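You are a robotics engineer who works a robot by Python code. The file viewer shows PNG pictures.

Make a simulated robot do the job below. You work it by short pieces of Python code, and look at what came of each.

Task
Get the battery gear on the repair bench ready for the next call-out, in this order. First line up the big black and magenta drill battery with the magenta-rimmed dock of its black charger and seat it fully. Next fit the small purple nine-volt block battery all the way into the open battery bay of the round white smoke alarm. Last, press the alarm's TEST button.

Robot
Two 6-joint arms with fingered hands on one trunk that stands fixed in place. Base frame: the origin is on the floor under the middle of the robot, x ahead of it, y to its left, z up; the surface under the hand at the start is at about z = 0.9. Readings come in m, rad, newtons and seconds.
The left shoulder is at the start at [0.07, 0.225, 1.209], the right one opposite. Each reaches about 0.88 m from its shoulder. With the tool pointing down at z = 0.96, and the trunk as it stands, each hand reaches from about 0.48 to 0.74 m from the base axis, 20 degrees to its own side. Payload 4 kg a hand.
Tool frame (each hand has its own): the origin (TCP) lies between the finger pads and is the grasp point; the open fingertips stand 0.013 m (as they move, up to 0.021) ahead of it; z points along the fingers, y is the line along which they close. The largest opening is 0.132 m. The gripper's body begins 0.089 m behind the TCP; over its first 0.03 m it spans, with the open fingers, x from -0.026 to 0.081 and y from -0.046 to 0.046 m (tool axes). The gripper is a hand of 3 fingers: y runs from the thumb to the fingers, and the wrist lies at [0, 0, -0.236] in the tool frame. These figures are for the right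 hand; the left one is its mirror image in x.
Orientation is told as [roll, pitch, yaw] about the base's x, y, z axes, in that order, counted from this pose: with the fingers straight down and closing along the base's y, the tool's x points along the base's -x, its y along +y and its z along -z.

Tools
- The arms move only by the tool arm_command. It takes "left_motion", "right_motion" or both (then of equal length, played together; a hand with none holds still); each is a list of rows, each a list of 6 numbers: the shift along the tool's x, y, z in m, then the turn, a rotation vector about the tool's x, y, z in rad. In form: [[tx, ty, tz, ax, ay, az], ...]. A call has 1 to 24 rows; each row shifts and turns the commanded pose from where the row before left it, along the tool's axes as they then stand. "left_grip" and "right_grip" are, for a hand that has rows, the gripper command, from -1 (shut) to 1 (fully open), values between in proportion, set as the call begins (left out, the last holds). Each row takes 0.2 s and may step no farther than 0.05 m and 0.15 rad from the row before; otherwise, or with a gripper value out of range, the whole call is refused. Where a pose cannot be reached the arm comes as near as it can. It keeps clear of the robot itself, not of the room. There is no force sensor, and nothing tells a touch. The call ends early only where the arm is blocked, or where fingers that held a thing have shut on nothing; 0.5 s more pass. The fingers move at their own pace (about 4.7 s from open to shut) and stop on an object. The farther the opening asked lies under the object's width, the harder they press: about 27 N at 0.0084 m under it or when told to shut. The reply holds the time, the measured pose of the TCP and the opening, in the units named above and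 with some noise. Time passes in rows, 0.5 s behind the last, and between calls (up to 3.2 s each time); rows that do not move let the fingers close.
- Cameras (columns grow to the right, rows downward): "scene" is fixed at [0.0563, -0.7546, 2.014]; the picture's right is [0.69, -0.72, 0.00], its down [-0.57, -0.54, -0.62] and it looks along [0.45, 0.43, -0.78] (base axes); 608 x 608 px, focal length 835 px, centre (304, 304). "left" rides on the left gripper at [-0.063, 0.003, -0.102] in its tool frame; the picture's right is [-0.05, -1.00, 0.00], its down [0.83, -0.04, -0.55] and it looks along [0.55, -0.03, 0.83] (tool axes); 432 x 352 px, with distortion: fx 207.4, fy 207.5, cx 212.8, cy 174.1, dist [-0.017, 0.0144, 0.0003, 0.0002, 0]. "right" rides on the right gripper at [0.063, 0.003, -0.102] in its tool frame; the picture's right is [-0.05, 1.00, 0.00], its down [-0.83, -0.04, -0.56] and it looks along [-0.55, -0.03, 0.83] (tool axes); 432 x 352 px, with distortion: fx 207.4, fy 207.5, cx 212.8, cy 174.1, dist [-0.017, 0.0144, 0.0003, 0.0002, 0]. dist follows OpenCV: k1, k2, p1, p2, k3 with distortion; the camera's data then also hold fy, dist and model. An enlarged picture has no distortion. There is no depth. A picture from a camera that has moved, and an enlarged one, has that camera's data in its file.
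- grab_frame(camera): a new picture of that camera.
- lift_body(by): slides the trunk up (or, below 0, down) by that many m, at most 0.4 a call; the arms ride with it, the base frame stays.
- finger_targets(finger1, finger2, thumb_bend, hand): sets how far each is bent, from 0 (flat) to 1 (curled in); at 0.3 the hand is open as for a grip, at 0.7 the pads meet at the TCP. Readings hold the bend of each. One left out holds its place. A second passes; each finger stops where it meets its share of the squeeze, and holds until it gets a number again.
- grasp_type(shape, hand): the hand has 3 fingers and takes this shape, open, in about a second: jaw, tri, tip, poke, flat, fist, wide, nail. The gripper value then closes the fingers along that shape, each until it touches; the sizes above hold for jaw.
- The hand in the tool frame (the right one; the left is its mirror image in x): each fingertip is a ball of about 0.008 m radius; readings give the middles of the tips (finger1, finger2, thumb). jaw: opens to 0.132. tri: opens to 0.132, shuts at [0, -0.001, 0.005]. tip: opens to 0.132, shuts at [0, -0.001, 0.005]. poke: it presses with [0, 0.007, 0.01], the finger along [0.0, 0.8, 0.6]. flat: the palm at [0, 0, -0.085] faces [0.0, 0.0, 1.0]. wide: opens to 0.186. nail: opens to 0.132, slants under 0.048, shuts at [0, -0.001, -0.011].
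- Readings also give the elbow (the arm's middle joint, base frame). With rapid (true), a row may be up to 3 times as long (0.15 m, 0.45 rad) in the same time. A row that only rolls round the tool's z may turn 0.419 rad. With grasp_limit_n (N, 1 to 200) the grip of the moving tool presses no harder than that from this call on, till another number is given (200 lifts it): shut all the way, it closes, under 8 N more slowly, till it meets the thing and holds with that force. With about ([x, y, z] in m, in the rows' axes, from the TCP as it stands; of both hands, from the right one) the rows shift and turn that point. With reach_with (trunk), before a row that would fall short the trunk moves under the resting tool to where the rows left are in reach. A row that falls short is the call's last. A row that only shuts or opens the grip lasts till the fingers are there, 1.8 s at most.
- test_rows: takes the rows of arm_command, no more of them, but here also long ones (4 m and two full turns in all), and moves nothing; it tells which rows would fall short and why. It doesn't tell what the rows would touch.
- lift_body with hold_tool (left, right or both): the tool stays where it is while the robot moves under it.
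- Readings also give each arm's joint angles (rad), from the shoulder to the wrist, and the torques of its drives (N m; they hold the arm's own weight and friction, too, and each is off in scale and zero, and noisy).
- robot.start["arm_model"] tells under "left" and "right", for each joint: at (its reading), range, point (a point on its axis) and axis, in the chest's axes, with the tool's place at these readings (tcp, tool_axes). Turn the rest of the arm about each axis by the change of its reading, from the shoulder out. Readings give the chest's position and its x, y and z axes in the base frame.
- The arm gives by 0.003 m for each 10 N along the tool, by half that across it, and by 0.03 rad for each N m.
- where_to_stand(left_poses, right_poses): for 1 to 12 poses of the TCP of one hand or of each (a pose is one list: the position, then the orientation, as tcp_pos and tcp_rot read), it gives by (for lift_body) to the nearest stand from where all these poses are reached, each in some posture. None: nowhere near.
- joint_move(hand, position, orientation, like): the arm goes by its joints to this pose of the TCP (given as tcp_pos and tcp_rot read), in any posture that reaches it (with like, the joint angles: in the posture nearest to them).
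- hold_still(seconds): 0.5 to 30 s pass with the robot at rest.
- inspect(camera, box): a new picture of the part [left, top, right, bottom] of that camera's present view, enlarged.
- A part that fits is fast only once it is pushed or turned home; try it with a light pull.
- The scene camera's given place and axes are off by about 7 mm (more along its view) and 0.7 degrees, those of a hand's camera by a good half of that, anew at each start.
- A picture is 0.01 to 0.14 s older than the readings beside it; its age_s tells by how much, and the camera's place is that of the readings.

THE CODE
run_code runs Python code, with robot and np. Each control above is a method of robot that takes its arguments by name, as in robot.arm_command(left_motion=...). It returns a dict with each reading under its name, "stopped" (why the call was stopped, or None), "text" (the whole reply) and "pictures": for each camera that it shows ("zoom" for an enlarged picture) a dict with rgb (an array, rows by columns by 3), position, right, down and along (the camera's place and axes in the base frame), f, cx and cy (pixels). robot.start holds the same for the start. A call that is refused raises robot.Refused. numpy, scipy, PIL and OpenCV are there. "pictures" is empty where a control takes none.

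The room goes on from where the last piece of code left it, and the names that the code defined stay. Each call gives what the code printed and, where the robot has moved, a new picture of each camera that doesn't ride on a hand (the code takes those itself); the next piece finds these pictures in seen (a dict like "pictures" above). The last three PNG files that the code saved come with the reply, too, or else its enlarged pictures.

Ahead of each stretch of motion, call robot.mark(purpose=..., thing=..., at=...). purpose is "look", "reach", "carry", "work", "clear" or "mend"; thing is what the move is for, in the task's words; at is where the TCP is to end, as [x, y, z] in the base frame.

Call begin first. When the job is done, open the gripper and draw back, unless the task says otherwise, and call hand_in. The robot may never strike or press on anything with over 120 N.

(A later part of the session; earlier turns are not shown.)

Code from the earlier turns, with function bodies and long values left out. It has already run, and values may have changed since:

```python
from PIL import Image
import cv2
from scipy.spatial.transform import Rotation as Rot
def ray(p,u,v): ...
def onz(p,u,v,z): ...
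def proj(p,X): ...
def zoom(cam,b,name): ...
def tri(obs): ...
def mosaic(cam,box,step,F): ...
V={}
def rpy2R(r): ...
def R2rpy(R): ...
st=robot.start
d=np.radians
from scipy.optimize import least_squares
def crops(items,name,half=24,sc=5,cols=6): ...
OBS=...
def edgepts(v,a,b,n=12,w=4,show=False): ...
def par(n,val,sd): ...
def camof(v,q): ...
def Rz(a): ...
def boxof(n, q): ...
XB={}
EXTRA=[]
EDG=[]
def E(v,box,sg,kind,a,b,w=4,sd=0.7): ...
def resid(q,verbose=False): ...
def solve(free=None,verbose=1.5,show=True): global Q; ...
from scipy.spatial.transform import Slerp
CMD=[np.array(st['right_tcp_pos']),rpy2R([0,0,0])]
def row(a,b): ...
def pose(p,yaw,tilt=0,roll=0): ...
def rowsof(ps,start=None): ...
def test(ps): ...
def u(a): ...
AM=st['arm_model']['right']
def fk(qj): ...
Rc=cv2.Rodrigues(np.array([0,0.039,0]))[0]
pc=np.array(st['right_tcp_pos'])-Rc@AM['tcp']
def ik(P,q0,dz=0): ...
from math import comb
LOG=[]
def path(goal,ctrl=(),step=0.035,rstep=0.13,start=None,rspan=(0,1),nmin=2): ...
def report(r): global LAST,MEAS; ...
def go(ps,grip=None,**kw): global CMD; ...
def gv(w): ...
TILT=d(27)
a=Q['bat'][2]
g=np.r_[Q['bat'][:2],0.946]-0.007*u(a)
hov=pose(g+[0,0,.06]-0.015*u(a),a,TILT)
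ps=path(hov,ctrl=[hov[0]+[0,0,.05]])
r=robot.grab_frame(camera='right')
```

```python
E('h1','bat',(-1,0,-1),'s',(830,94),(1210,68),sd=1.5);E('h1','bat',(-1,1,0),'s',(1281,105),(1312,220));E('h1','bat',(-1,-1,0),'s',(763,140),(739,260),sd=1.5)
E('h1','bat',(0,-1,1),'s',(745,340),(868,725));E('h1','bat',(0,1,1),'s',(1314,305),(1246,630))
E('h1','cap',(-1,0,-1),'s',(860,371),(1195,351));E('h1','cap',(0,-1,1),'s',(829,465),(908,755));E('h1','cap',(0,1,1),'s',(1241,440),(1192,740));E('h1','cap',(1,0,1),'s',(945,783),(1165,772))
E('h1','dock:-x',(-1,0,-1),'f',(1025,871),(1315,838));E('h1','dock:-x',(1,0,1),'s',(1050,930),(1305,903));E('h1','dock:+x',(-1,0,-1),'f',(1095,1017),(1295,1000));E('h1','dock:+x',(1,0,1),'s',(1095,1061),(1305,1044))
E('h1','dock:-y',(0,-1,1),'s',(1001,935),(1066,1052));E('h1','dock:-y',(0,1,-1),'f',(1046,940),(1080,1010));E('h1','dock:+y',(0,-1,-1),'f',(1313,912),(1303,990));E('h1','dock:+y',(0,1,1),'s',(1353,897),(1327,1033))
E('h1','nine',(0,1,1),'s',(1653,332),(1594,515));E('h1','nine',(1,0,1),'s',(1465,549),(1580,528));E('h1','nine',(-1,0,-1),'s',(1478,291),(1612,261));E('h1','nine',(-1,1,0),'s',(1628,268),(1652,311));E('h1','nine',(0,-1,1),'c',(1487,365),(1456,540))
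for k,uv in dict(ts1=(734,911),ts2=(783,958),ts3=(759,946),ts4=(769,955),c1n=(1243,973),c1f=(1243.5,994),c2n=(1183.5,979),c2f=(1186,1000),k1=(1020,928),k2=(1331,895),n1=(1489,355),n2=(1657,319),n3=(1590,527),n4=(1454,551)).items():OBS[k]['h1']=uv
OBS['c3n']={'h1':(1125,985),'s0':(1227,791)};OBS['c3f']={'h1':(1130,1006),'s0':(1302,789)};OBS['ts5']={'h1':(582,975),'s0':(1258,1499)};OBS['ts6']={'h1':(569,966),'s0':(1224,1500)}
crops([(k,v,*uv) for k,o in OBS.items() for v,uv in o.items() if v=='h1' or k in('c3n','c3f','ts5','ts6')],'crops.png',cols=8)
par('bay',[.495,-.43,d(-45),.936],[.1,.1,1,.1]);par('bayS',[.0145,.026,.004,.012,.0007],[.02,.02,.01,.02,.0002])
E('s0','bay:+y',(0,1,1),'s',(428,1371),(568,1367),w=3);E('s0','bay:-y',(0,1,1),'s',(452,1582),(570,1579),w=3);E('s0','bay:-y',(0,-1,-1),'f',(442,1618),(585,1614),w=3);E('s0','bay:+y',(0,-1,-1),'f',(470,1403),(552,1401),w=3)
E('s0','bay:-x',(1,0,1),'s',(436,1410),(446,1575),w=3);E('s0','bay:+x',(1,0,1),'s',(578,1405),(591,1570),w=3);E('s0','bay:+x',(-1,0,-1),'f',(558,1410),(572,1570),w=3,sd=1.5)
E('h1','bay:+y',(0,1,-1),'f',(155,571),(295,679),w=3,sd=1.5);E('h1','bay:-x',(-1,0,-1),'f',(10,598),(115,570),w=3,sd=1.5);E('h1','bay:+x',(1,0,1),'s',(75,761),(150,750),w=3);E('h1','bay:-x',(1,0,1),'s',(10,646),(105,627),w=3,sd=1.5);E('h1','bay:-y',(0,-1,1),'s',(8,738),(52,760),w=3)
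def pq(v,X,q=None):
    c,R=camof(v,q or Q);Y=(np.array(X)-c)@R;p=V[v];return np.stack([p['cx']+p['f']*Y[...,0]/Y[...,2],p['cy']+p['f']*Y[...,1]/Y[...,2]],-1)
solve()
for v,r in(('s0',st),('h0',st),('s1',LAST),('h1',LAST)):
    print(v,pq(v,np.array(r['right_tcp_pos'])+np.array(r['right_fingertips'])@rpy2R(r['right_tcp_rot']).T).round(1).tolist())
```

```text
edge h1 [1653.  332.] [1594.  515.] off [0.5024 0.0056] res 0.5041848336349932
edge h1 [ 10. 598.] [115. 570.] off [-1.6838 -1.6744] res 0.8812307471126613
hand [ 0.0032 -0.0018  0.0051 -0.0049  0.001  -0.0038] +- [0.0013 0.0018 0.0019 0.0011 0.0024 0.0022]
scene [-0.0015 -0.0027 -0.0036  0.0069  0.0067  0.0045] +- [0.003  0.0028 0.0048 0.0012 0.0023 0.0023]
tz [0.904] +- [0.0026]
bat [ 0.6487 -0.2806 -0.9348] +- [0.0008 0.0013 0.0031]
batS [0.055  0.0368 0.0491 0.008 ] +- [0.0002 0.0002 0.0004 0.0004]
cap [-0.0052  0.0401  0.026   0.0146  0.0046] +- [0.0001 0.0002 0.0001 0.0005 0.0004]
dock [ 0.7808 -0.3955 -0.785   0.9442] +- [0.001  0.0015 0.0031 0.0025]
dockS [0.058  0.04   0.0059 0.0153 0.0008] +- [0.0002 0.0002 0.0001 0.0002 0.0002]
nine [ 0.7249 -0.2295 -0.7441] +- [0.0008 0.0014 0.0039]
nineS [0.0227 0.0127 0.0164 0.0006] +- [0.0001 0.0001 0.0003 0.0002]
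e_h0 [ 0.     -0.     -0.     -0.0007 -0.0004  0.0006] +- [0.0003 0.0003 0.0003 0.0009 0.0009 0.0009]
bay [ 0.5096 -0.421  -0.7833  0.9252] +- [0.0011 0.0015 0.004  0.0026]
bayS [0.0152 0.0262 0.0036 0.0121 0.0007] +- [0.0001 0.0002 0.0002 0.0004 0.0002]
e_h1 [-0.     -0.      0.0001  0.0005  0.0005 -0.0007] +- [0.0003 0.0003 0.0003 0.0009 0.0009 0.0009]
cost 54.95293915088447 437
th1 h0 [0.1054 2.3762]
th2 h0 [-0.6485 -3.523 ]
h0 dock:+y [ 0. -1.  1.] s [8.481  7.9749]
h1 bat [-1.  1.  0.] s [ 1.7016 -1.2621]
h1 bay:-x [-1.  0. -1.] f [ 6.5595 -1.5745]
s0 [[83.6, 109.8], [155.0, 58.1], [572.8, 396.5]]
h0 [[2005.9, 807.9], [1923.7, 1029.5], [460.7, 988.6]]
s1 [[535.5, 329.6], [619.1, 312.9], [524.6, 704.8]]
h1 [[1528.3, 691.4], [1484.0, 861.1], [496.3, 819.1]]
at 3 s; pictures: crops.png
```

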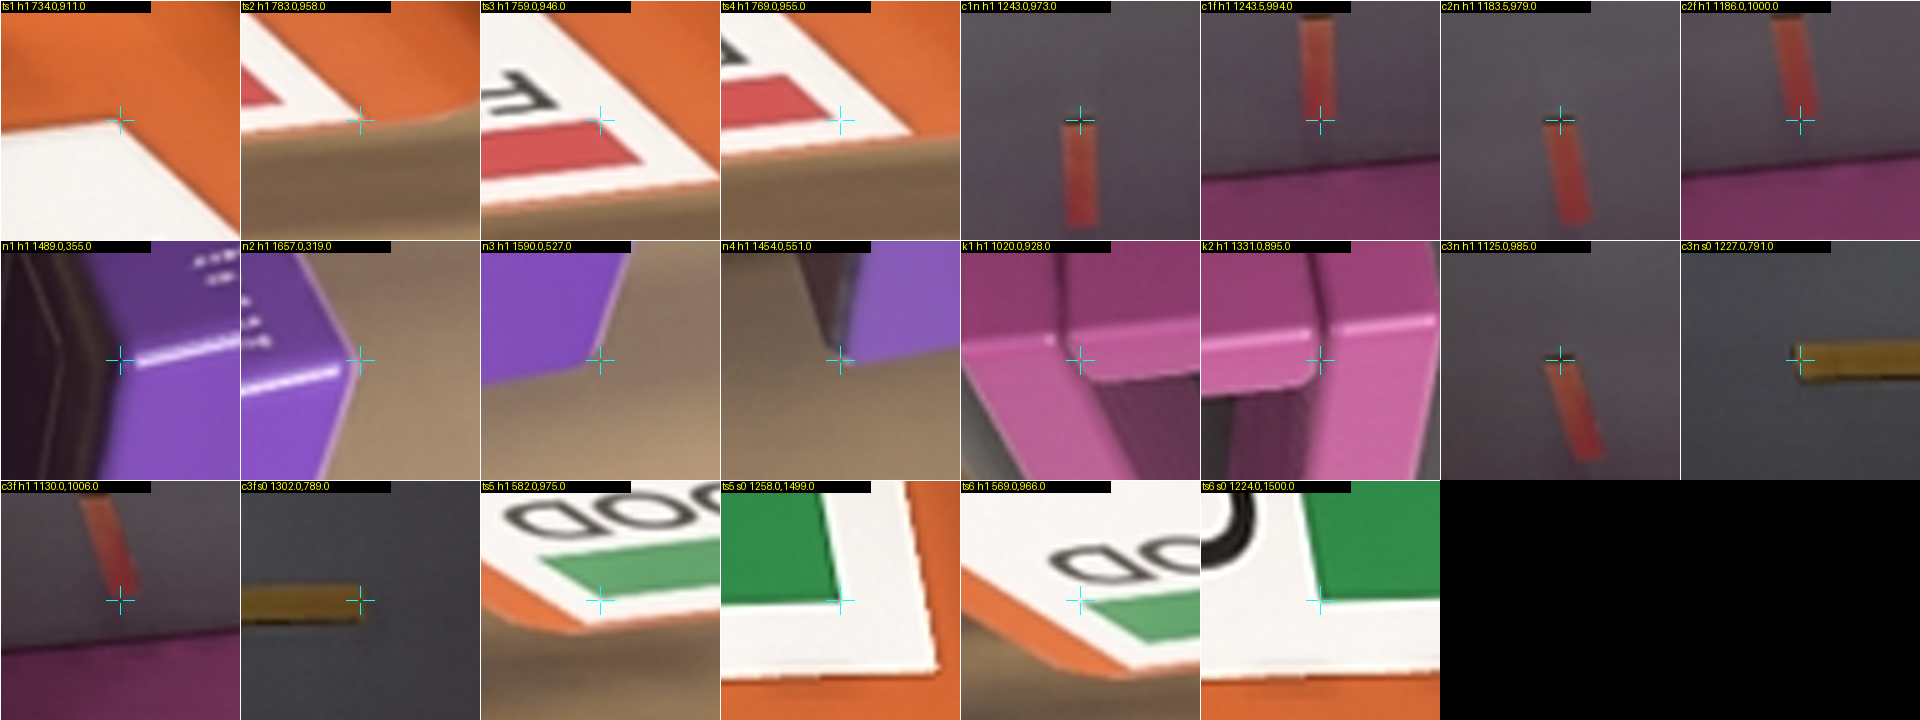

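```python
def tipsW(r):return np.array(r['right_tcp_pos'])+np.array(r['right_fingertips'])@rpy2R(r['right_tcp_rot']).T
T0=tipsW(st);T1=tipsW(LAST)
TIPC=[('s1',T1[0],(535,314)),('s1',T1[1],(616,297)),('s0',T0[0],(86,93))]
TIPS=[('h1',T1[0],[(1481,700),(1497,660),(1530,638)]),('h1',T1[1],[(1444,870),(1462,832),(1492,815)]),('h1',T1[2],[(590,835),(570,790),(530,768)]),('h0',T0[2],[(574,1000),(555,955),(510,929)]),('h0',T0[1],[(1868,1040),(1885,993),(1925,973)])]
par('tipr',0.008,0.0004)
def tipres(q):
    out=[]
    for v,X,uv in TIPC:out+=list((pq(v,X,q)-uv)/2.5)
    for v,X,pts in TIPS:
        c,R=camof(v,q);p=V[v]
        for a,b in pts:
            D=R@[(a-p['cx'])/p['f'],(b-p['cy'])/p['f'],1];D/=np.linalg.norm(D);out.append((np.linalg.norm(np.cross(X-c,D))-q['tipr'][0])/0.001)
    return np.array(out)
EXTRA.append(tipres)
EDG[:]=[e for e in EDG if not (e[5]==5 or (e[0]=='h1' and e[1]=='bay:-x' and e[3]=='f'))]
solve();print(tipres(Q).round(1))
```

```text
hand [ 0.0009 -0.0043  0.0069 -0.0047  0.001  -0.0038] +- [0.0004 0.0004 0.0006 0.0011 0.0021 0.0021]
scene [-0.0017  0.0006 -0.0063  0.0064  0.0072  0.0045] +- [0.0029 0.0015 0.0038 0.0012 0.0022 0.0021]
tz [0.9002] +- [0.0007]
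bat [ 0.6473 -0.2828 -0.9349] +- [0.0004 0.0004 0.0028]
batS [0.0552 0.037  0.0493 0.008 ] +- [0.0002 0.0001 0.0004 0.0004]
cap [-0.0052  0.0402  0.0261  0.0146  0.0046] +- [0.0001 0.0001 0.0001 0.0005 0.0004]
dock [ 0.7798 -0.3981 -0.785   0.9405] +- [0.0007 0.0007 0.0028 0.0006]
dockS [0.0582 0.0401 0.0059 0.0153 0.0008] +- [0.0002 0.0001 0.0001 0.0002 0.0002]
nine [ 0.7238 -0.2316 -0.7441] +- [0.0005 0.0004 0.0037]
nineS [0.0228 0.0128 0.0164 0.0006] +- [0.0001 0.0001 0.0003 0.0002]
e_h0 [ 0.0002 -0.0001 -0.0003 -0.0005 -0.0003  0.0007] +- [0.0003 0.0003 0.0003 0.0009 0.0008 0.0009]
bay [ 0.5077 -0.4235 -0.784   0.9215] +- [0.0007 0.0008 0.0038 0.0007]
bayS [0.0152 0.0263 0.0036 0.0122 0.0007] +- [0.0001 0.0001 0.0002 0.0004 0.0002]
e_h1 [-0.0002  0.0001  0.0004  0.0003  0.0004 -0.0009] +- [0.0003 0.0003 0.0003 0.0009 0.0009 0.0009]
tipr [0.0085] +- [0.0003]
cost 52.95610200676906 455
th1 h0 [0.0806 1.7814]
th2 h0 [-0.7003 -3.9194]
h1 bat [-1.  1.  0.] s [ 1.7042 -1.2208]
[-0.6  0.2  0.4  0.2 -1.5  0.7 -0.4  0.2  0.1 -0.7 -0.2 -0.   0.5  0.5
  0.3  0.5  0.9  0.8 -0.6  0.4  0.4]
at 3 s; pictures: none, as the robot has not moved
```

```python
a=Q['bat'][2]
g=np.r_[Q['bat'][:2],0.9385]-0.002*u(a)
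err=MEAS[0]-CMD[0];Re=MEAS[1]@CMD[1].T
G=pose(g,a,TILT);Gc=[G[0]-0.7*err,Rot.from_rotvec(-0.7*Rot.from_matrix(Re).as_rotvec()).as_matrix()@G[1]]
robot.mark(purpose='reach',thing='drill battery',at=[float(x) for x in g])
go(path(Gc,step=0.022),grip=gv(0.092))
print('off target',(MEAS[0]-g)*1e3)
if np.linalg.norm(MEAS[0]-g)<0.003:
    go([CMD],grip=-1)
p=robot.grab_frame(camera='right')['pictures']['right'];Image.fromarray(p['rgb']).resize((864,704),Image.LANCZOS).save('right.png')
z=zoom('scene',[270,290,400,420],'tmp');Image.fromarray(z['rgb']).save('z.png')
```

```text
t 4.8 stopped None pos [ 0.6472 -0.2803  0.9364] rot [-0.003, -0.474, -0.939] err mm [ 0.2936  0.0925 -0.    ] rot err [-0.0013 -0.0038 -0.0046]
  open 0.0911 bend [0.42, 0.42, 0.43] tips [[0.0123, 0.0543, 0.0053], [-0.0122, 0.0546, 0.0058], [-0.0001, -0.055, 0.0043]] 
  q [2.248, -0.093, 0.0, 1.569, -0.744, -0.524, 0.077] tau [17.94, 0.72, 1.47, -3.59, -0.49, 0.02, 0.21] chest [0.0233, 0.0009, 1.2087] [-0.742, 0.098]
   ["right joints allow a turn about the tool's z of: [2.967, -2.967]"]
off target [ 1.0801  0.8733 -2.1   ]
t 6.5 stopped None pos [ 0.647  -0.28    0.9359] rot [-0.003, -0.474, -0.939] err mm [ 0.0936  0.3925 -0.5   ] rot err [-0.0013 -0.0038 -0.0046]
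  open 0.0667 bend [0.5, 0.5, 0.48] tips [[0.0122, 0.0408, 0.005], [-0.0122, 0.0406, 0.0045], [-0.0006, -0.045, 0.0031]] 
  q [2.246, -0.093, 0.0, 1.571, -0.747, -0.52, 0.08] tau [17.93, 1.67, 1.03, -4.12, -0.52, -0.08, 0.19] chest [0.0233, 0.0009, 1.2087] [-0.742, 0.098]
   ["right joints allow a turn about the tool's z of: [2.967, -2.967]"]
tmp (608, 608, 3) 3906.3 159.0 65.5 [ 0.0563 -0.7546  2.014 ]
at 6 s; pictures: scene, right.png, z.png
```

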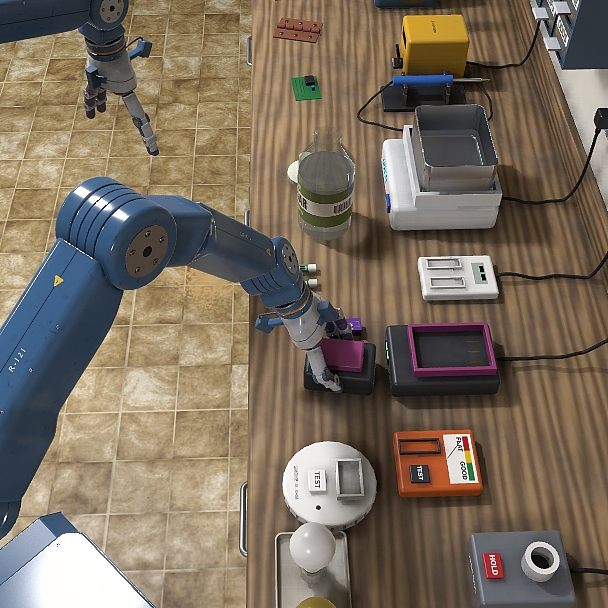

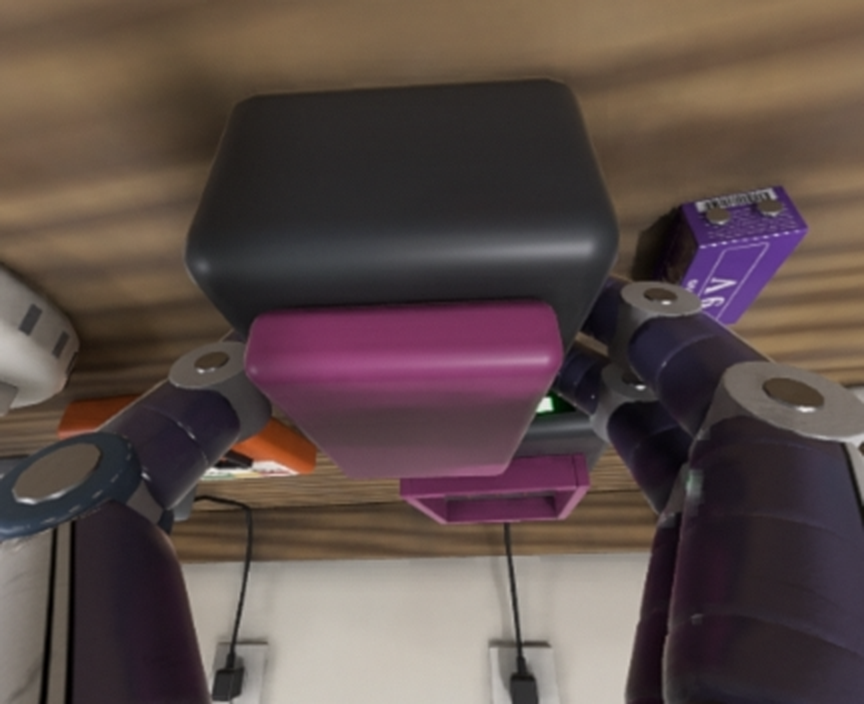

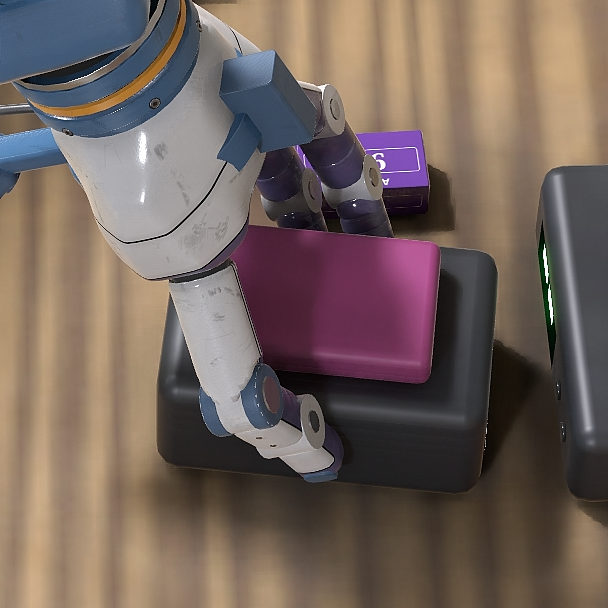

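```python
Bc=np.r_[Q['bat'][:2],Q['tz'][0]];Br=Rz(Q['bat'][2])
rel=[MEAS[1].T@(Bc-MEAS[0]),MEAS[1].T@Br]
def tcp_for(c,R,rel): Rt=R@rel[1].T;return [np.array(c)-Rt@rel[0],Rt]
Dc=np.r_[Q['dock'][:2],Q['dock'][3]];Dr=Rz(Q['dock'][2])
H=tcp_for(Dc+[0,0,.032],Dr,rel)
ps=path(H,ctrl=[CMD[0]+[0,0,.08],CMD[0]+[0,0,.12],H[0]+[0,0,.04]],step=0.025)
for P in ps:
    c=P[0]+P[1]@rel[0];print((Dr.T@(c-Dc)+[.06,0,0]).round(3),end=' ')
t=test(ps);print(len(ps),t)
if 'every row' in t:
    robot.mark(purpose='carry',thing='drill battery',at=[float(x) for x in tcp_for(Dc,Dr,rel)[0]])
    go(ps)
    V['h2']=mosaic('right',[70,0,340,260],(108,88),800)
    V['s2']=mosaic('scene',[370,260,515,405],(101,101),5000)
    Image.fromarray(V['h2']['rgb']).save('h2.png');Image.fromarray(V['s2']['rgb']).save('s2.png')
```

```text
[-0.115 -0.012 -0.03 ] [-0.114 -0.012 -0.009] [-0.11  -0.012  0.015] [-0.099 -0.011  0.036] [-0.08  -0.01   0.051] [-0.057 -0.008  0.059] [-0.032 -0.007  0.062] [-0.008 -0.005  0.062] [ 0.016 -0.003  0.059] [ 0.039 -0.001  0.052] [ 0.056 -0.     0.041] [0.06  0.    0.032] 12 every row is in reach
right fingertips at the last pose, as now bent (base frame): [[0.801, -0.36, 1.0], [0.816, -0.376, 1.011], [0.748, -0.427, 1.006]]
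t 10.2 stopped None pos [ 0.7778 -0.3948  1.0085] rot [0.002, -0.471, -0.795] err mm [-1.3053  0.5645  0.2596] rot err [ 0.0053 -0.0011 -0.0036]
  open 0.0666 bend [0.5, 0.5, 0.48] tips [[0.0122, 0.0408, 0.005], [-0.0122, 0.0406, 0.0045], [-0.0006, -0.045, 0.0031]] 
  q [2.0, 0.162, 0.0, 0.768, -0.447, -0.866, -0.703] tau [24.74, -1.8, 1.47, -7.2, -0.83, 0.7, 0.17] chest [0.0241, -0.0013, 1.2084] [-0.742, 0.098]
   ["right joints allow a turn about the tool's z of: [3.665, -2.094]"]
right 12 tiles (1007, 1051, 3) tile f 817.9 (349, 432, 3) pos sd [0. 0. 0.]
scene 4 tiles (868, 868, 3) tile f 5027.9 (608, 608, 3) pos sd [0. 0. 0.]
at 10 s; pictures: scene, h2.png, s2.png
```

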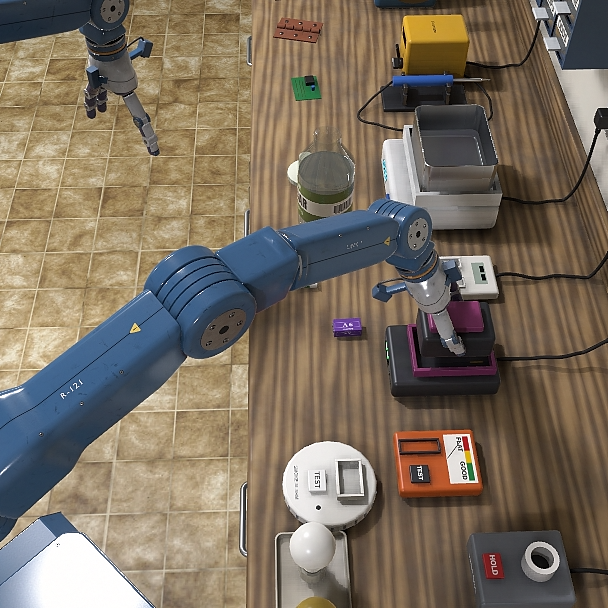

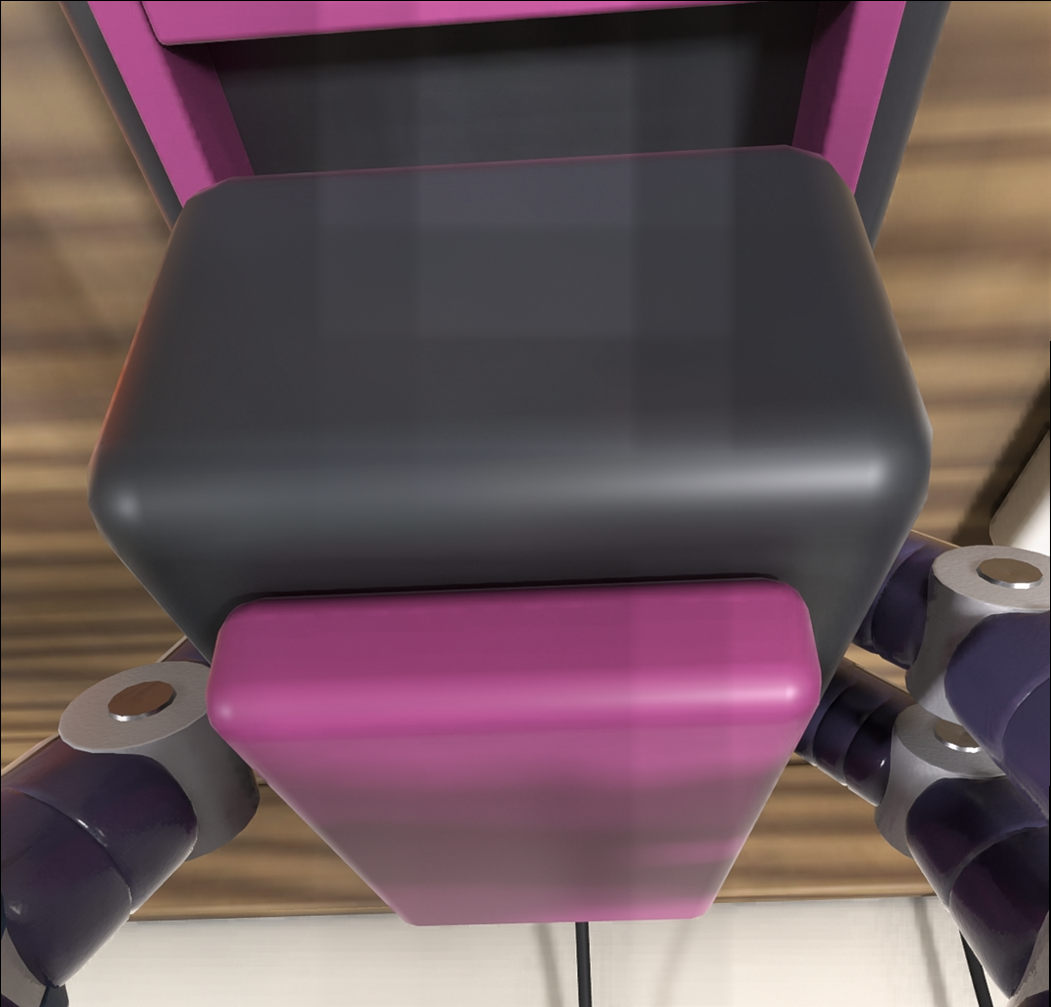

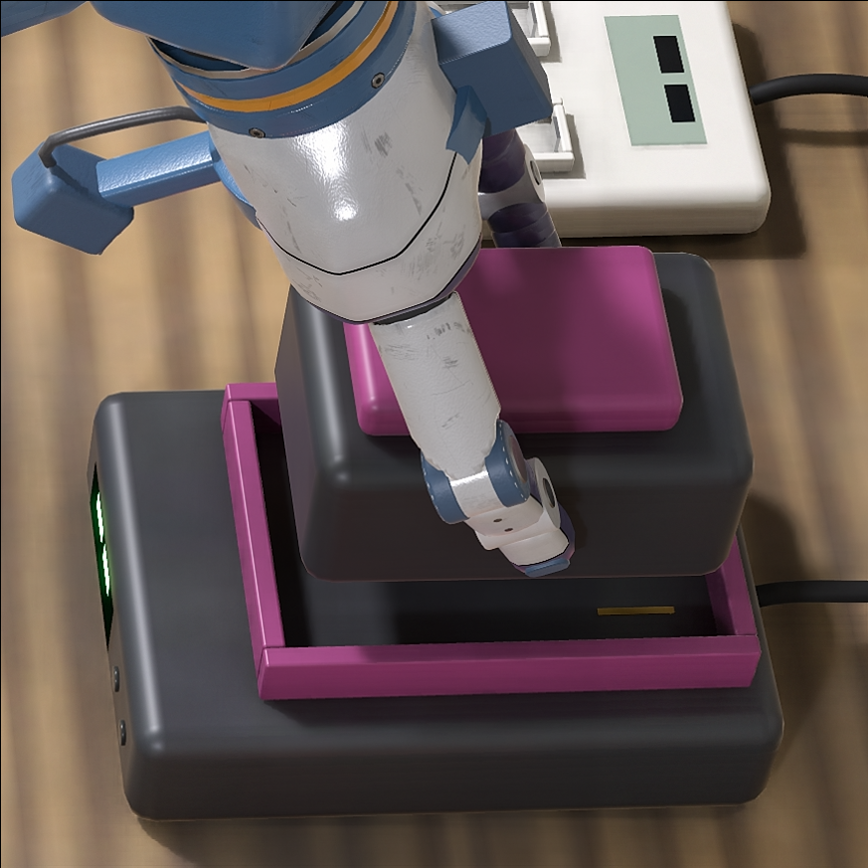

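```python
def heldbat(tag,c0):
    par(tag,np.r_[c0,0,0,0],[.02]*3+[.1]*3)
    def fr(q):
        R=Rz(q['dock'][2]);return np.r_[q['dock'][:2],q['dock'][3]]+R@q[tag][:3],R@cv2.Rodrigues(np.array(q[tag][3:]))[0]
    def b(q):
        o,R=fr(q);L,W,H,r=q['batS'];return o+R@[0,0,H/2],R,np.array([L,W,H/2]),r
    def c(q):
        o,R=fr(q);H=q['batS'][2];dx,l,w,h,r=q['cap'];return o+R@[dx,0,H+h/2],R,np.array([l,w,h/2]),r
    XB[tag]=b;XB[tag+'c']=c;return fr
fr2=heldbat('B2',[0,0,.032])
E('h2','B2',(-1,0,-1),'s',(260,176),(770,146));E('h2','B2',(-1,1,0),'s',(880,265),(922,385));E('h2','B2',(-1,-1,0),'s',(165,248),(100,440));E('h2','B2',(0,-1,1),'s',(105,538),(180,630));E('h2','B2',(0,1,1),'s',(920,508),(850,640),sd=1.5)
E('h2','B2c',(-1,0,-1),'s',(280,600),(740,579));E('h2','B2c',(0,-1,1),'s',(265,781),(395,910));E('h2','B2c',(0,1,1),'s',(790,762),(715,898));E('h2','B2c',(1,0,1),'s',(425,925),(690,919))
E('h2','dock:-x',(1,0,1),'s',(230,40),(700,6));E('h2','dock:-y',(0,-1,1),'s',(80,12),(176,195));E('h2','dock:-y',(0,1,-1),'f',(211,55),(250,165));E('h2','dock:+y',(0,-1,-1),'f',(815,20),(795,135));E('h2','dock:+y',(0,1,1),'s',(903,12),(859,180))
E('s2','B2',(0,-1,-1),'s',(340,580),(690,576));E('s2','B2',(1,0,1),'s',(719,285),(749,440));E('s2','B2',(-1,1,0),'s',(288,295),(276,362));E('s2','B2',(-1,0,-1),'s',(279,410),(298,545))
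E('s2','B2c',(0,1,1),'s',(490,248),(630,246));E('s2','B2c',(0,-1,-1),'s',(520,433),(655,431));E('s2','B2c',(1,0,1),'s',(656,268),(680,385));E('s2','B2c',(-1,0,-1),'s',(344,332),(357,415))
solve(verbose=2)
```

```text
edge h2 [80. 12.] [176. 195.] off [-5.1441  2.345 ] res 0.8281415553893932
hand [ 0.001  -0.0041  0.0072 -0.0044  0.0011 -0.0046] +- [0.0003 0.0004 0.0004 0.001  0.0015 0.0014]
scene [-0.0015 -0.0001 -0.0037  0.0059  0.0071  0.0046] +- [0.0021 0.0014 0.0021 0.0011 0.0017 0.0014]
tz [0.8999] +- [0.0006]
bat [ 0.6472 -0.2826 -0.9349] +- [0.0003 0.0003 0.0018]
batS [0.055  0.0369 0.05   0.0082] +- [0.0001 0.0001 0.0002 0.0003]
cap [-0.0051  0.0401  0.026   0.0141  0.0041] +- [0.0001 0.0001 0.0001 0.0002 0.0002]
dock [ 0.7796 -0.3977 -0.7848  0.9406] +- [0.0005 0.0004 0.0019 0.0006]
dockS [0.058  0.04   0.0059 0.0153 0.0007] +- [0.0001 0.0001 0.0001 0.0002 0.0002]
nine [ 0.7238 -0.2316 -0.7444] +- [0.0004 0.0003 0.003 ]
nineS [0.0227 0.0128 0.0167 0.0006] +- [0.0001 0.0001 0.0002 0.0002]
e_h0 [ 0.0001 -0.0003 -0.0002 -0.0003 -0.0003  0.0014] +- [0.0003 0.0003 0.0003 0.0008 0.0008 0.001 ]
bay [ 0.508  -0.4231 -0.7838  0.9218] +- [0.0005 0.0005 0.0032 0.0007]
bayS [0.0152 0.0262 0.0036 0.0122 0.0007] +- [0.0001 0.0001 0.0002 0.0004 0.0002]
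e_h1 [-0.0002 -0.      0.0002  0.0005  0.0002 -0.0007] +- [0.0003 0.0002 0.0002 0.0008 0.0008 0.0008]
tipr [0.0085] +- [0.0003]
B2 [-0.0008 -0.      0.0329  0.0041  0.0044 -0.0078] +- [0.0001 0.0001 0.0002 0.0023 0.0019 0.0017]
e_h2 [ 0.0001  0.0003  0.     -0.0004  0.0002 -0.0007] +- [0.0003 0.0003 0.0003 0.001  0.0009 0.001 ]
cost 75.4488650000747 511
th2 h0 [-0.7332 -4.1917]
h1 bat [-1.  1.  0.] s [ 2.1831 -0.6814]
h1 bat [-1. -1.  0.] s [1.8087 2.021 ]
h2 dock:-y [ 0. -1.  1.] s [ 3.4417 -1.6321]
at 10 s; pictures: none, as the robot has not moved
```

```python
o,Rb=fr2(Q);Dc=np.r_[Q['dock'][:2],Q['dock'][3]];Dr=Rz(Q['dock'][2])
relc=[CMD[1].T@(o-CMD[0]),CMD[1].T@Rb];relm=[MEAS[1].T@(o-MEAS[0]),MEAS[1].T@Rb]
seat=tcp_for(Dc,Dr,relc)
ps=[tcp_for(Dc+[0,0,z],Dr,relc) for z in(.029,.022,.015,.009,.004,0,-.003,-.005)]
robot.mark(purpose='work',thing='drill battery into the charger dock',at=[float(x) for x in seat[0]])
go(ps)
print('battery by TCP',Dr.T@(MEAS[0]+MEAS[1]@relm[0]-Dc))
V['h3']=mosaic('right',[70,0,340,260],(108,88),800)
V['s3']=mosaic('scene',[370,260,515,405],(101,101),5000)
Image.fromarray(V['h3']['rgb']).save('h3.png');Image.fromarray(V['s3']['rgb']).save('s3.png')
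```

```text
t 12.0 stopped None pos [ 0.7775 -0.3954  0.9755] rot [-0.001, -0.478, -0.783] err mm [-2.1791  0.3477  5.1599] rot err [ 0.0045 -0.0039 -0.0008]
  open 0.0668 bend [0.5, 0.5, 0.48] tips [[0.0122, 0.0408, 0.005], [-0.0122, 0.0406, 0.0045], [-0.0006, -0.045, 0.0031]] 
  q [1.939, 0.164, 0.0, 0.766, -0.461, -0.805, -0.688] tau [19.07, -0.37, 0.91, -5.11, -0.51, -0.2, 0.18] chest [0.0225, -0.0003, 1.2088] [-0.742, 0.098]
   ["right joints allow a turn about the tool's z of: [3.665, -2.269]"]
battery by TCP [-0.0004 -0.0007 -0.0001]
right 12 tiles (1007, 1051, 3) tile f 817.9 (349, 432, 3) pos sd [0. 0. 0.]
scene 4 tiles (868, 868, 3) tile f 5027.9 (608, 608, 3) pos sd [0. 0. 0.]
at 12 s; pictures: scene, h3.png, s3.png
```

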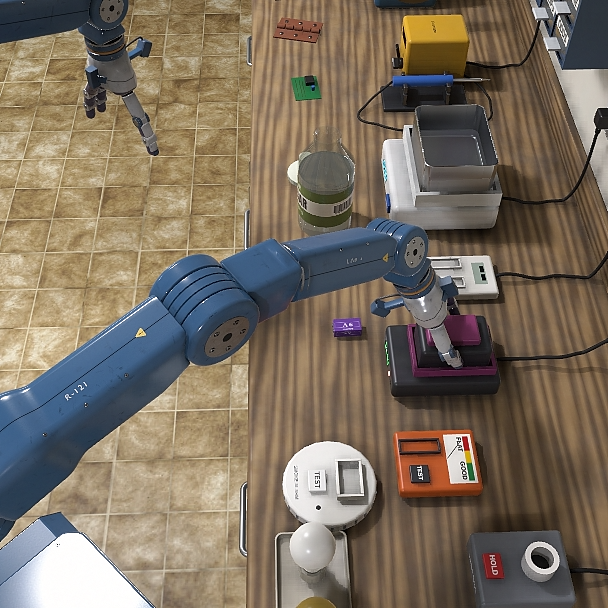

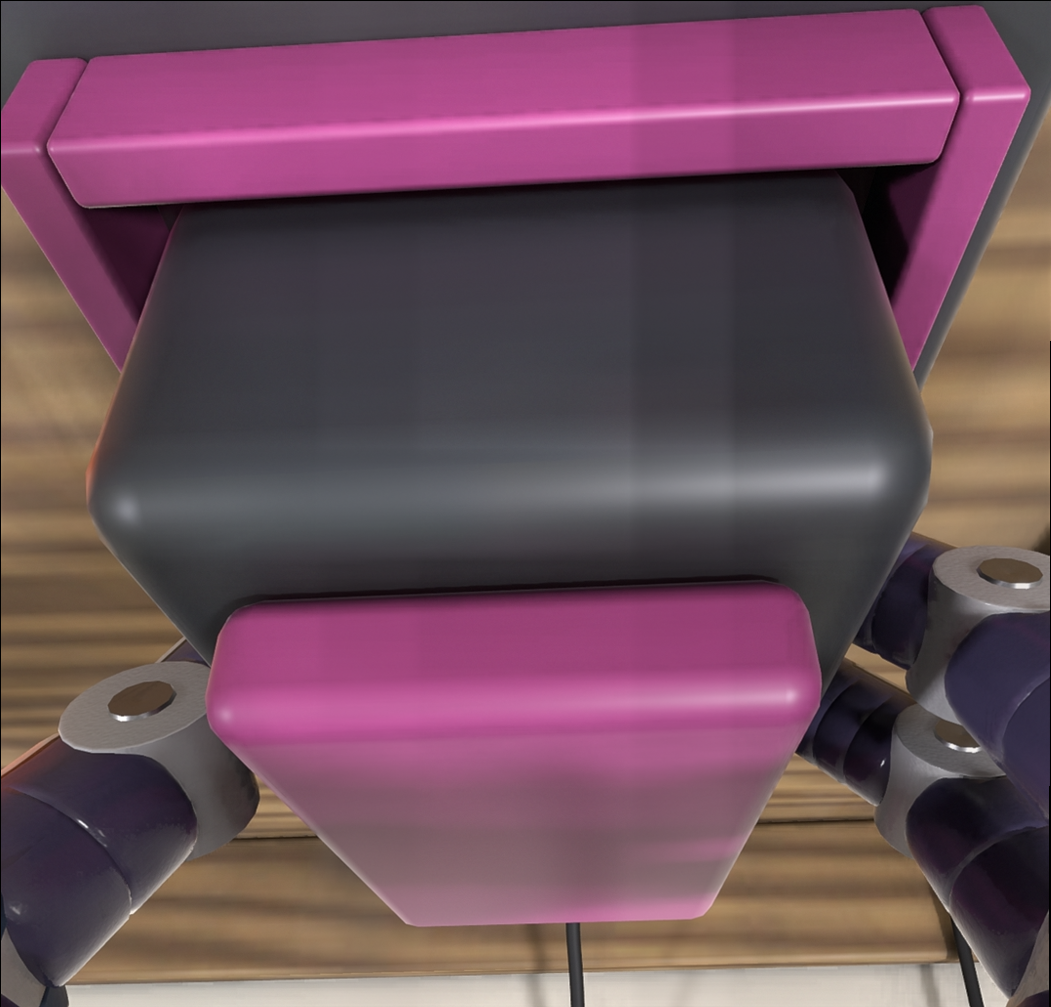

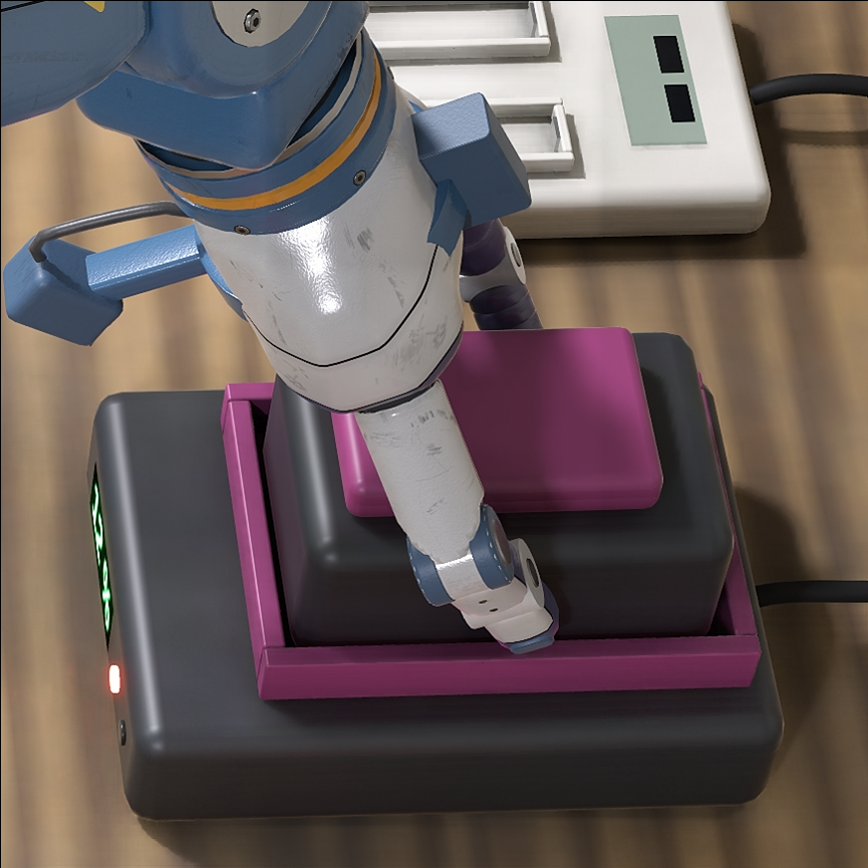

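```python
robot.mark(purpose='work',thing='drill battery: press home and check with a light pull',at=[float(x) for x in seat[0]])
go([tcp_for(Dc+[0,0,z],Dr,relc) for z in(-.009,-.012)])
print('battery by TCP',Dr.T@(MEAS[0]+MEAS[1]@relm[0]-Dc))
z1=zoom('scene',[380,285,505,410],'tmp')
go([tcp_for(Dc+[0,0,z],Dr,relc) for z in(-.004,.002,.005)])
print('battery by TCP',Dr.T@(MEAS[0]+MEAS[1]@relm[0]-Dc))
z2=zoom('scene',[380,285,505,410],'tmp')
Image.fromarray(np.hstack([z1['rgb'],z2['rgb']])).save('z.png')
```

```text
t 12.8 stopped None pos [ 0.7778 -0.3951  0.9752] rot [0.003, -0.483, -0.785] err mm [-1.8791  0.6477 11.8599] rot err [ 0.0035 -0.0099 -0.0009]
  open 0.0667 bend [0.51, 0.5, 0.48] tips [[0.0121, 0.0406, 0.0057], [-0.0122, 0.0406, 0.0045], [-0.0006, -0.045, 0.0031]] 
  q [1.93, 0.164, 0.0, 0.756, -0.461, -0.801, -0.686] tau [16.14, -1.77, 1.24, -3.78, 0.22, 0.15, 0.18] chest [0.022, 0.0004, 1.2085] [-0.742, 0.098]
   ["right joints allow a turn about the tool's z of: [3.665, -2.269]"]
battery by TCP [-0.0002 -0.0002 -0.0004]
tmp (608, 608, 3) 4062.6 -369.7 92.4 [ 0.0563 -0.7546  2.014 ]
t 13.8 stopped None pos [ 0.7769 -0.3951  0.9834] rot [-0.006, -0.47, -0.782] err mm [-2.7791  0.6477  3.0599] rot err [ 0.007   0.0049 -0.0021]
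  open 0.0668 bend [0.5, 0.5, 0.48] tips [[0.0126, 0.0415, 0.0049], [-0.0122, 0.0406, 0.0045], [-0.0006, -0.045, 0.0031]] 
  q [1.953, 0.164, 0.0, 0.768, -0.459, -0.82, -0.695] tau [23.65, -1.23, 1.18, -7.18, -0.87, 0.78, 0.13] chest [0.0241, 0.0001, 1.2089] [-0.742, 0.098]
   ["right joints allow a turn about the tool's z of: [3.665, -2.269]"]
battery by TCP [-0.0013 -0.0011  0.0078]
tmp (608, 608, 3) 4062.6 -369.7 92.4 [ 0.0563 -0.7546  2.014 ]
at 14 s; pictures: scene, z.png
```

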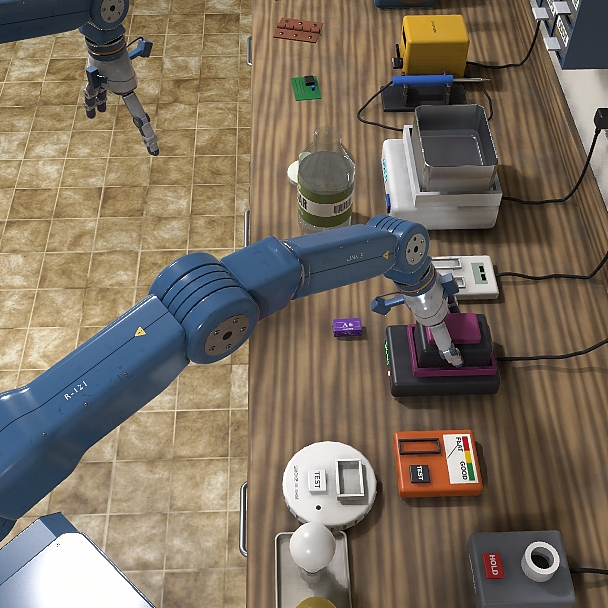

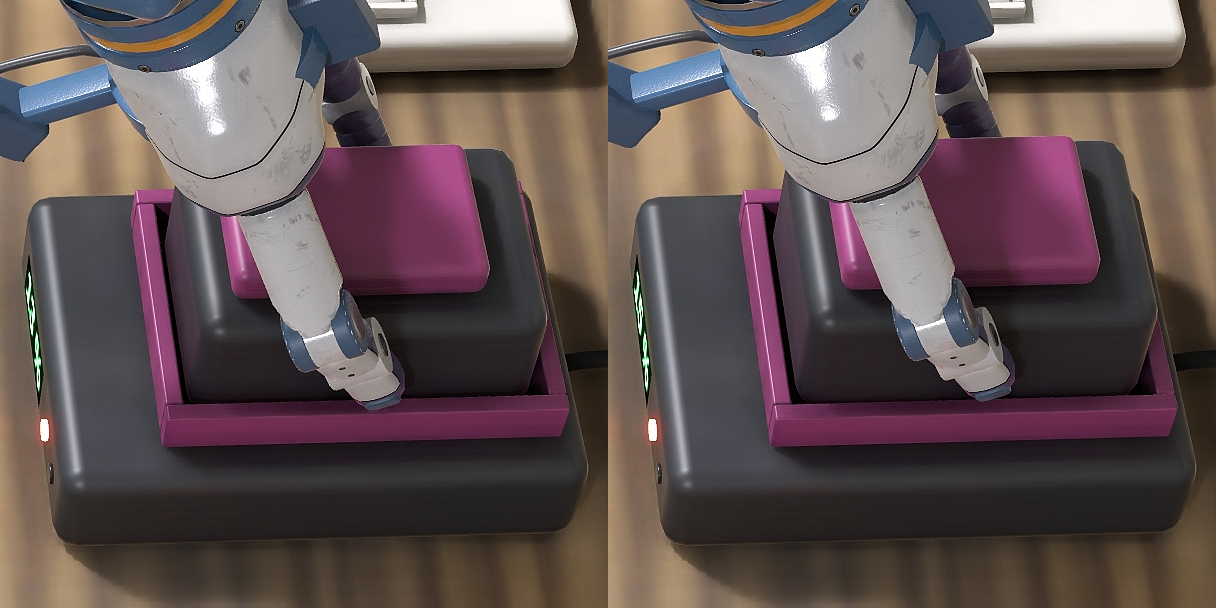

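```python
robot.mark(purpose='work',thing='drill battery: press fully home in the dock',at=[float(x) for x in seat[0]])
go([tcp_for(Dc+Dr@[0.0005,0.0005,z],Dr,relc) for z in(0,-.007,-.014,-.020,-.022,-.022,-.012,-.004)])
print('battery by TCP',Dr.T@(MEAS[0]+MEAS[1]@relm[0]-Dc))
z1=zoom('scene',[380,285,505,410],'tmp')
Image.fromarray(z1['rgb']).save('z.png')
a9=Q['nine'][2]
for tilt in(0,2,4,6,8):
  for off in(0.001,0.005):
    g9=np.r_[Q['nine'][:2],0.918]-off*u(a9)
    ps=[[CMD[0]+[-.02,.02,.06],CMD[1]],pose(g9+[0,0,.04],a9,d(tilt)),pose(g9,a9,d(tilt))]
    print(tilt,off,test(ps).split('\n')[0][:150],ik(ps[-1],np.array(LAST['right_joint angles']))[0])
for yw in(45,-135):
    P=pose([.508,-.423,.95],d(yw),d(3));print(yw,ik(P,np.array([2.2,0.3,0,1.6,0,-.8,-1.57-d(yw)-.4])))
```

```text
t 15.9 stopped None pos [ 0.7802 -0.3952  0.9767] rot [-0.003, -0.475, -0.783] err mm [-0.1862  0.5473  5.3599] rot err [ 0.0053 -0.0005 -0.0017]
  open 0.0668 bend [0.51, 0.51, 0.48] tips [[0.0119, 0.0394, 0.0054], [-0.0116, 0.0402, 0.0049], [-0.0001, -0.0455, 0.0049]] 
  q [1.93, 0.164, 0.0, 0.745, -0.454, -0.815, -0.695] tau [20.72, -0.64, 0.87, -5.34, -0.57, -0.12, 0.12] chest [0.0228, 0.0007, 1.2083] [-0.742, 0.098]
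   ["right joints allow a turn about the tool's z of: [3.665, -2.094]"]
battery by TCP [0.0013 0.0013 0.0011]
tmp (608, 608, 3) 4062.6 -369.7 92.4 [ 0.0563 -0.7546  2.014 ]
0 0.001 right hand would fall short: row 2, 3 (row 2: the arm is stretched; short by 0.021 m and 0.052 rad; no clear posture reaches the last pose from here;  [ 1.7852  0.0096  0.      0.5626 -0.002  -1.2028 -0.8349]
0 0.005 right hand would fall short: row 2, 3 (row 2: the arm is stretched; short by 0.01 m and 0.035 rad; the last pose is in reach with the trunk moved by - [ 1.8078  0.0052  0.      0.609  -0.0012 -1.179  -0.8309]
2 0.001 every row is in reach [ 1.8289  0.0004  0.      0.6529 -0.0263 -1.1307 -0.8158]
2 0.005 every row is in reach [ 1.8473 -0.0043  0.      0.6908 -0.0253 -1.1113 -0.8112]
4 0.001 every row is in reach [ 1.8644 -0.0093  0.      0.7275 -0.0517 -1.0667 -0.7935]
4 0.005 every row is in reach [ 1.8803 -0.0141  0.      0.7604 -0.0507 -1.0499 -0.7886]
6 0.001 every row is in reach [ 1.8945 -0.0193  0.      0.7923 -0.0787 -1.008  -0.7681]
6 0.005 every row is in reach [ 1.9087 -0.0243  0.      0.8216 -0.0777 -0.9931 -0.7629]
8 0.001 every row is in reach [ 1.9207 -0.0297  0.      0.85   -0.1076 -0.9533 -0.7396]
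8 0.005 every row is in reach [ 1.9335 -0.035   0.      0.8767 -0.1067 -0.9399 -0.734 ]
45 (array([ 2.5656,  0.7785,  0.    ,  1.7534, -0.8412, -0.8092, -2.2139]), np.float64(2.1789965062041142e-12))
-135 (array([ 2.5057,  0.666 ,  0.    ,  1.7163, -0.7905, -0.8462,  0.9394]), np.float64(2.2336086964737003e-08))
at 16 s; pictures: scene, z.png
```

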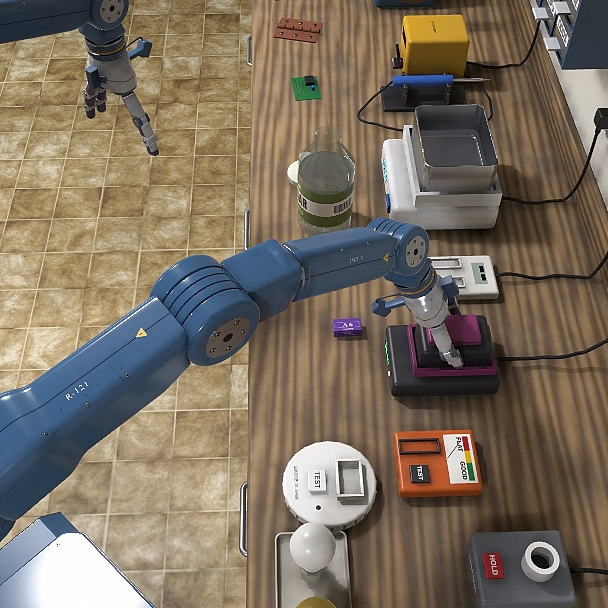

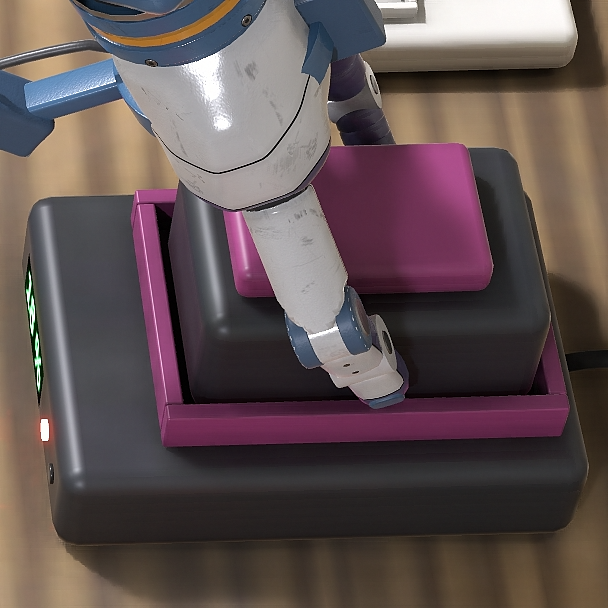

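```python
T9=d(3.5)
g9=np.r_[Q['nine'][:2],0.918]-0.002*u(a9)
up=pose(CMD[0]+Dr@[-.022,0,.056],Q['dock'][2],d(24))
hov9=pose(g9+[0,0,.035],a9,T9)
p1=path(up,ctrl=[CMD[0]+[0,0,.03]],step=0.025)
p2=path(hov9,ctrl=[up[0]+Dr@[-.08,0.01,.005],hov9[0]+[0,0,.08]],start=up,step=0.035)
for P in p2:print((Dr.T@(P[0]+P[1]@[0,-.04,.013]-Dc)).round(3),end=' ')
t=test(p1+p2);print(len(p1),len(p2),t)
if 'every row' in t:
    robot.mark(purpose='clear',thing='drill battery',at=[float(x) for x in up[0]])
    go([CMD],grip=gv(0.094))
    if LAST['right_opening']>0.086:
        go(p1)
        robot.mark(purpose='reach',thing='nine-volt block battery',at=[float(x) for x in g9])
        go(p2,grip=gv(0.046))
        V['h4']=mosaic('right',[0,0,340,260],(108,88),800)
        V['s4']=mosaic('scene',[290,230,515,405],(101,101),5000)
        Image.fromarray(V['h4']['rgb']).save('h4.png');Image.fromarray(V['s4']['rgb']).save('s4.png')
```

```text
[-0.03  -0.036  0.076] [-0.056 -0.029  0.076] [-0.084 -0.017  0.076] [-0.111 -0.     0.071] [-0.134  0.017  0.059] [-0.15   0.032  0.037] [-0.156  0.037  0.012] [-0.156  0.038 -0.001] 4 8 every row is in reach
right fingertips at the last pose, as now bent (base frame): [[0.74, -0.193, 0.949], [0.757, -0.209, 0.95], [0.691, -0.264, 0.95]]
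t 18.0 stopped None pos [ 0.779  -0.395   0.9722] rot [-0.004, -0.475, -0.782] err mm [-1.3862  0.7473  0.8599] rot err [ 0.0047  0.0001 -0.0012]
  open 0.0948 bend [0.41, 0.41, 0.41] tips [[0.0115, 0.0547, 0.0054], [-0.0119, 0.0545, 0.0053], [0.0004, -0.0563, 0.0033]] 
  q [1.927, 0.164, 0.0, 0.749, -0.457, -0.812, -0.693] tau [20.62, -0.84, 1.35, -6.12, -0.47, 0.38, 0.13] chest [0.0227, 0.0003, 1.2085] [-0.742, 0.098]
   ["right joints allow a turn about the tool's z of: [3.665, -2.094]"]
t 19.3 stopped None pos [ 0.7636 -0.3787  1.0298] rot [-0.003, -0.419, -0.783] err mm [-1.2203  1.5004  2.4599] rot err [-0.002   0.0018  0.0006]
  open 0.0948 bend [0.41, 0.41, 0.41] tips [[0.0115, 0.0547, 0.0054], [-0.0119, 0.0545, 0.0053], [0.0004, -0.0563, 0.0033]] 
  q [2.065, 0.154, 0.0, 0.822, -0.403, -0.913, -0.737] tau [20.33, -0.98, 1.01, -5.62, -0.33, 0.12, 0.2] chest [0.0227, 0.0003, 1.2085] [-0.742, 0.098]
   ["right joints allow a turn about the tool's z of: [3.665, -2.094]"]
t 21.6 stopped None pos [ 0.7209 -0.2301  0.954 ] rot [-0.005, -0.06, -0.744] err mm [-1.4679  0.1114  1.    ] rot err [-0.0029  0.0042  0.0001]
  open 0.0458 bend [0.56, 0.56, 0.56] tips [[0.0118, 0.03, 0.0049], [-0.0124, 0.0311, 0.0048], [0.0002, -0.0323, 0.0036]] 
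  q [1.934, -0.009, 0.0, 0.749, -0.045, -1.127, -0.799] tau [20.77, -0.21, 1.14, -5.52, -0.14, -0.05, 0.16] chest [0.0225, 0.0004, 1.2085] [-0.742, 0.098]
   ["right joints allow a turn about the tool's z of: [3.665, -2.094]"]
right 16 tiles (1007, 1320, 3) tile f 817.9 (349, 432, 3) pos sd [0. 0. 0.]
scene 6 tiles (1047, 1346, 3) tile f 5027.9 (608, 608, 3) pos sd [0. 0. 0.]
at 22 s; pictures: scene, h4.png, s4.png
```

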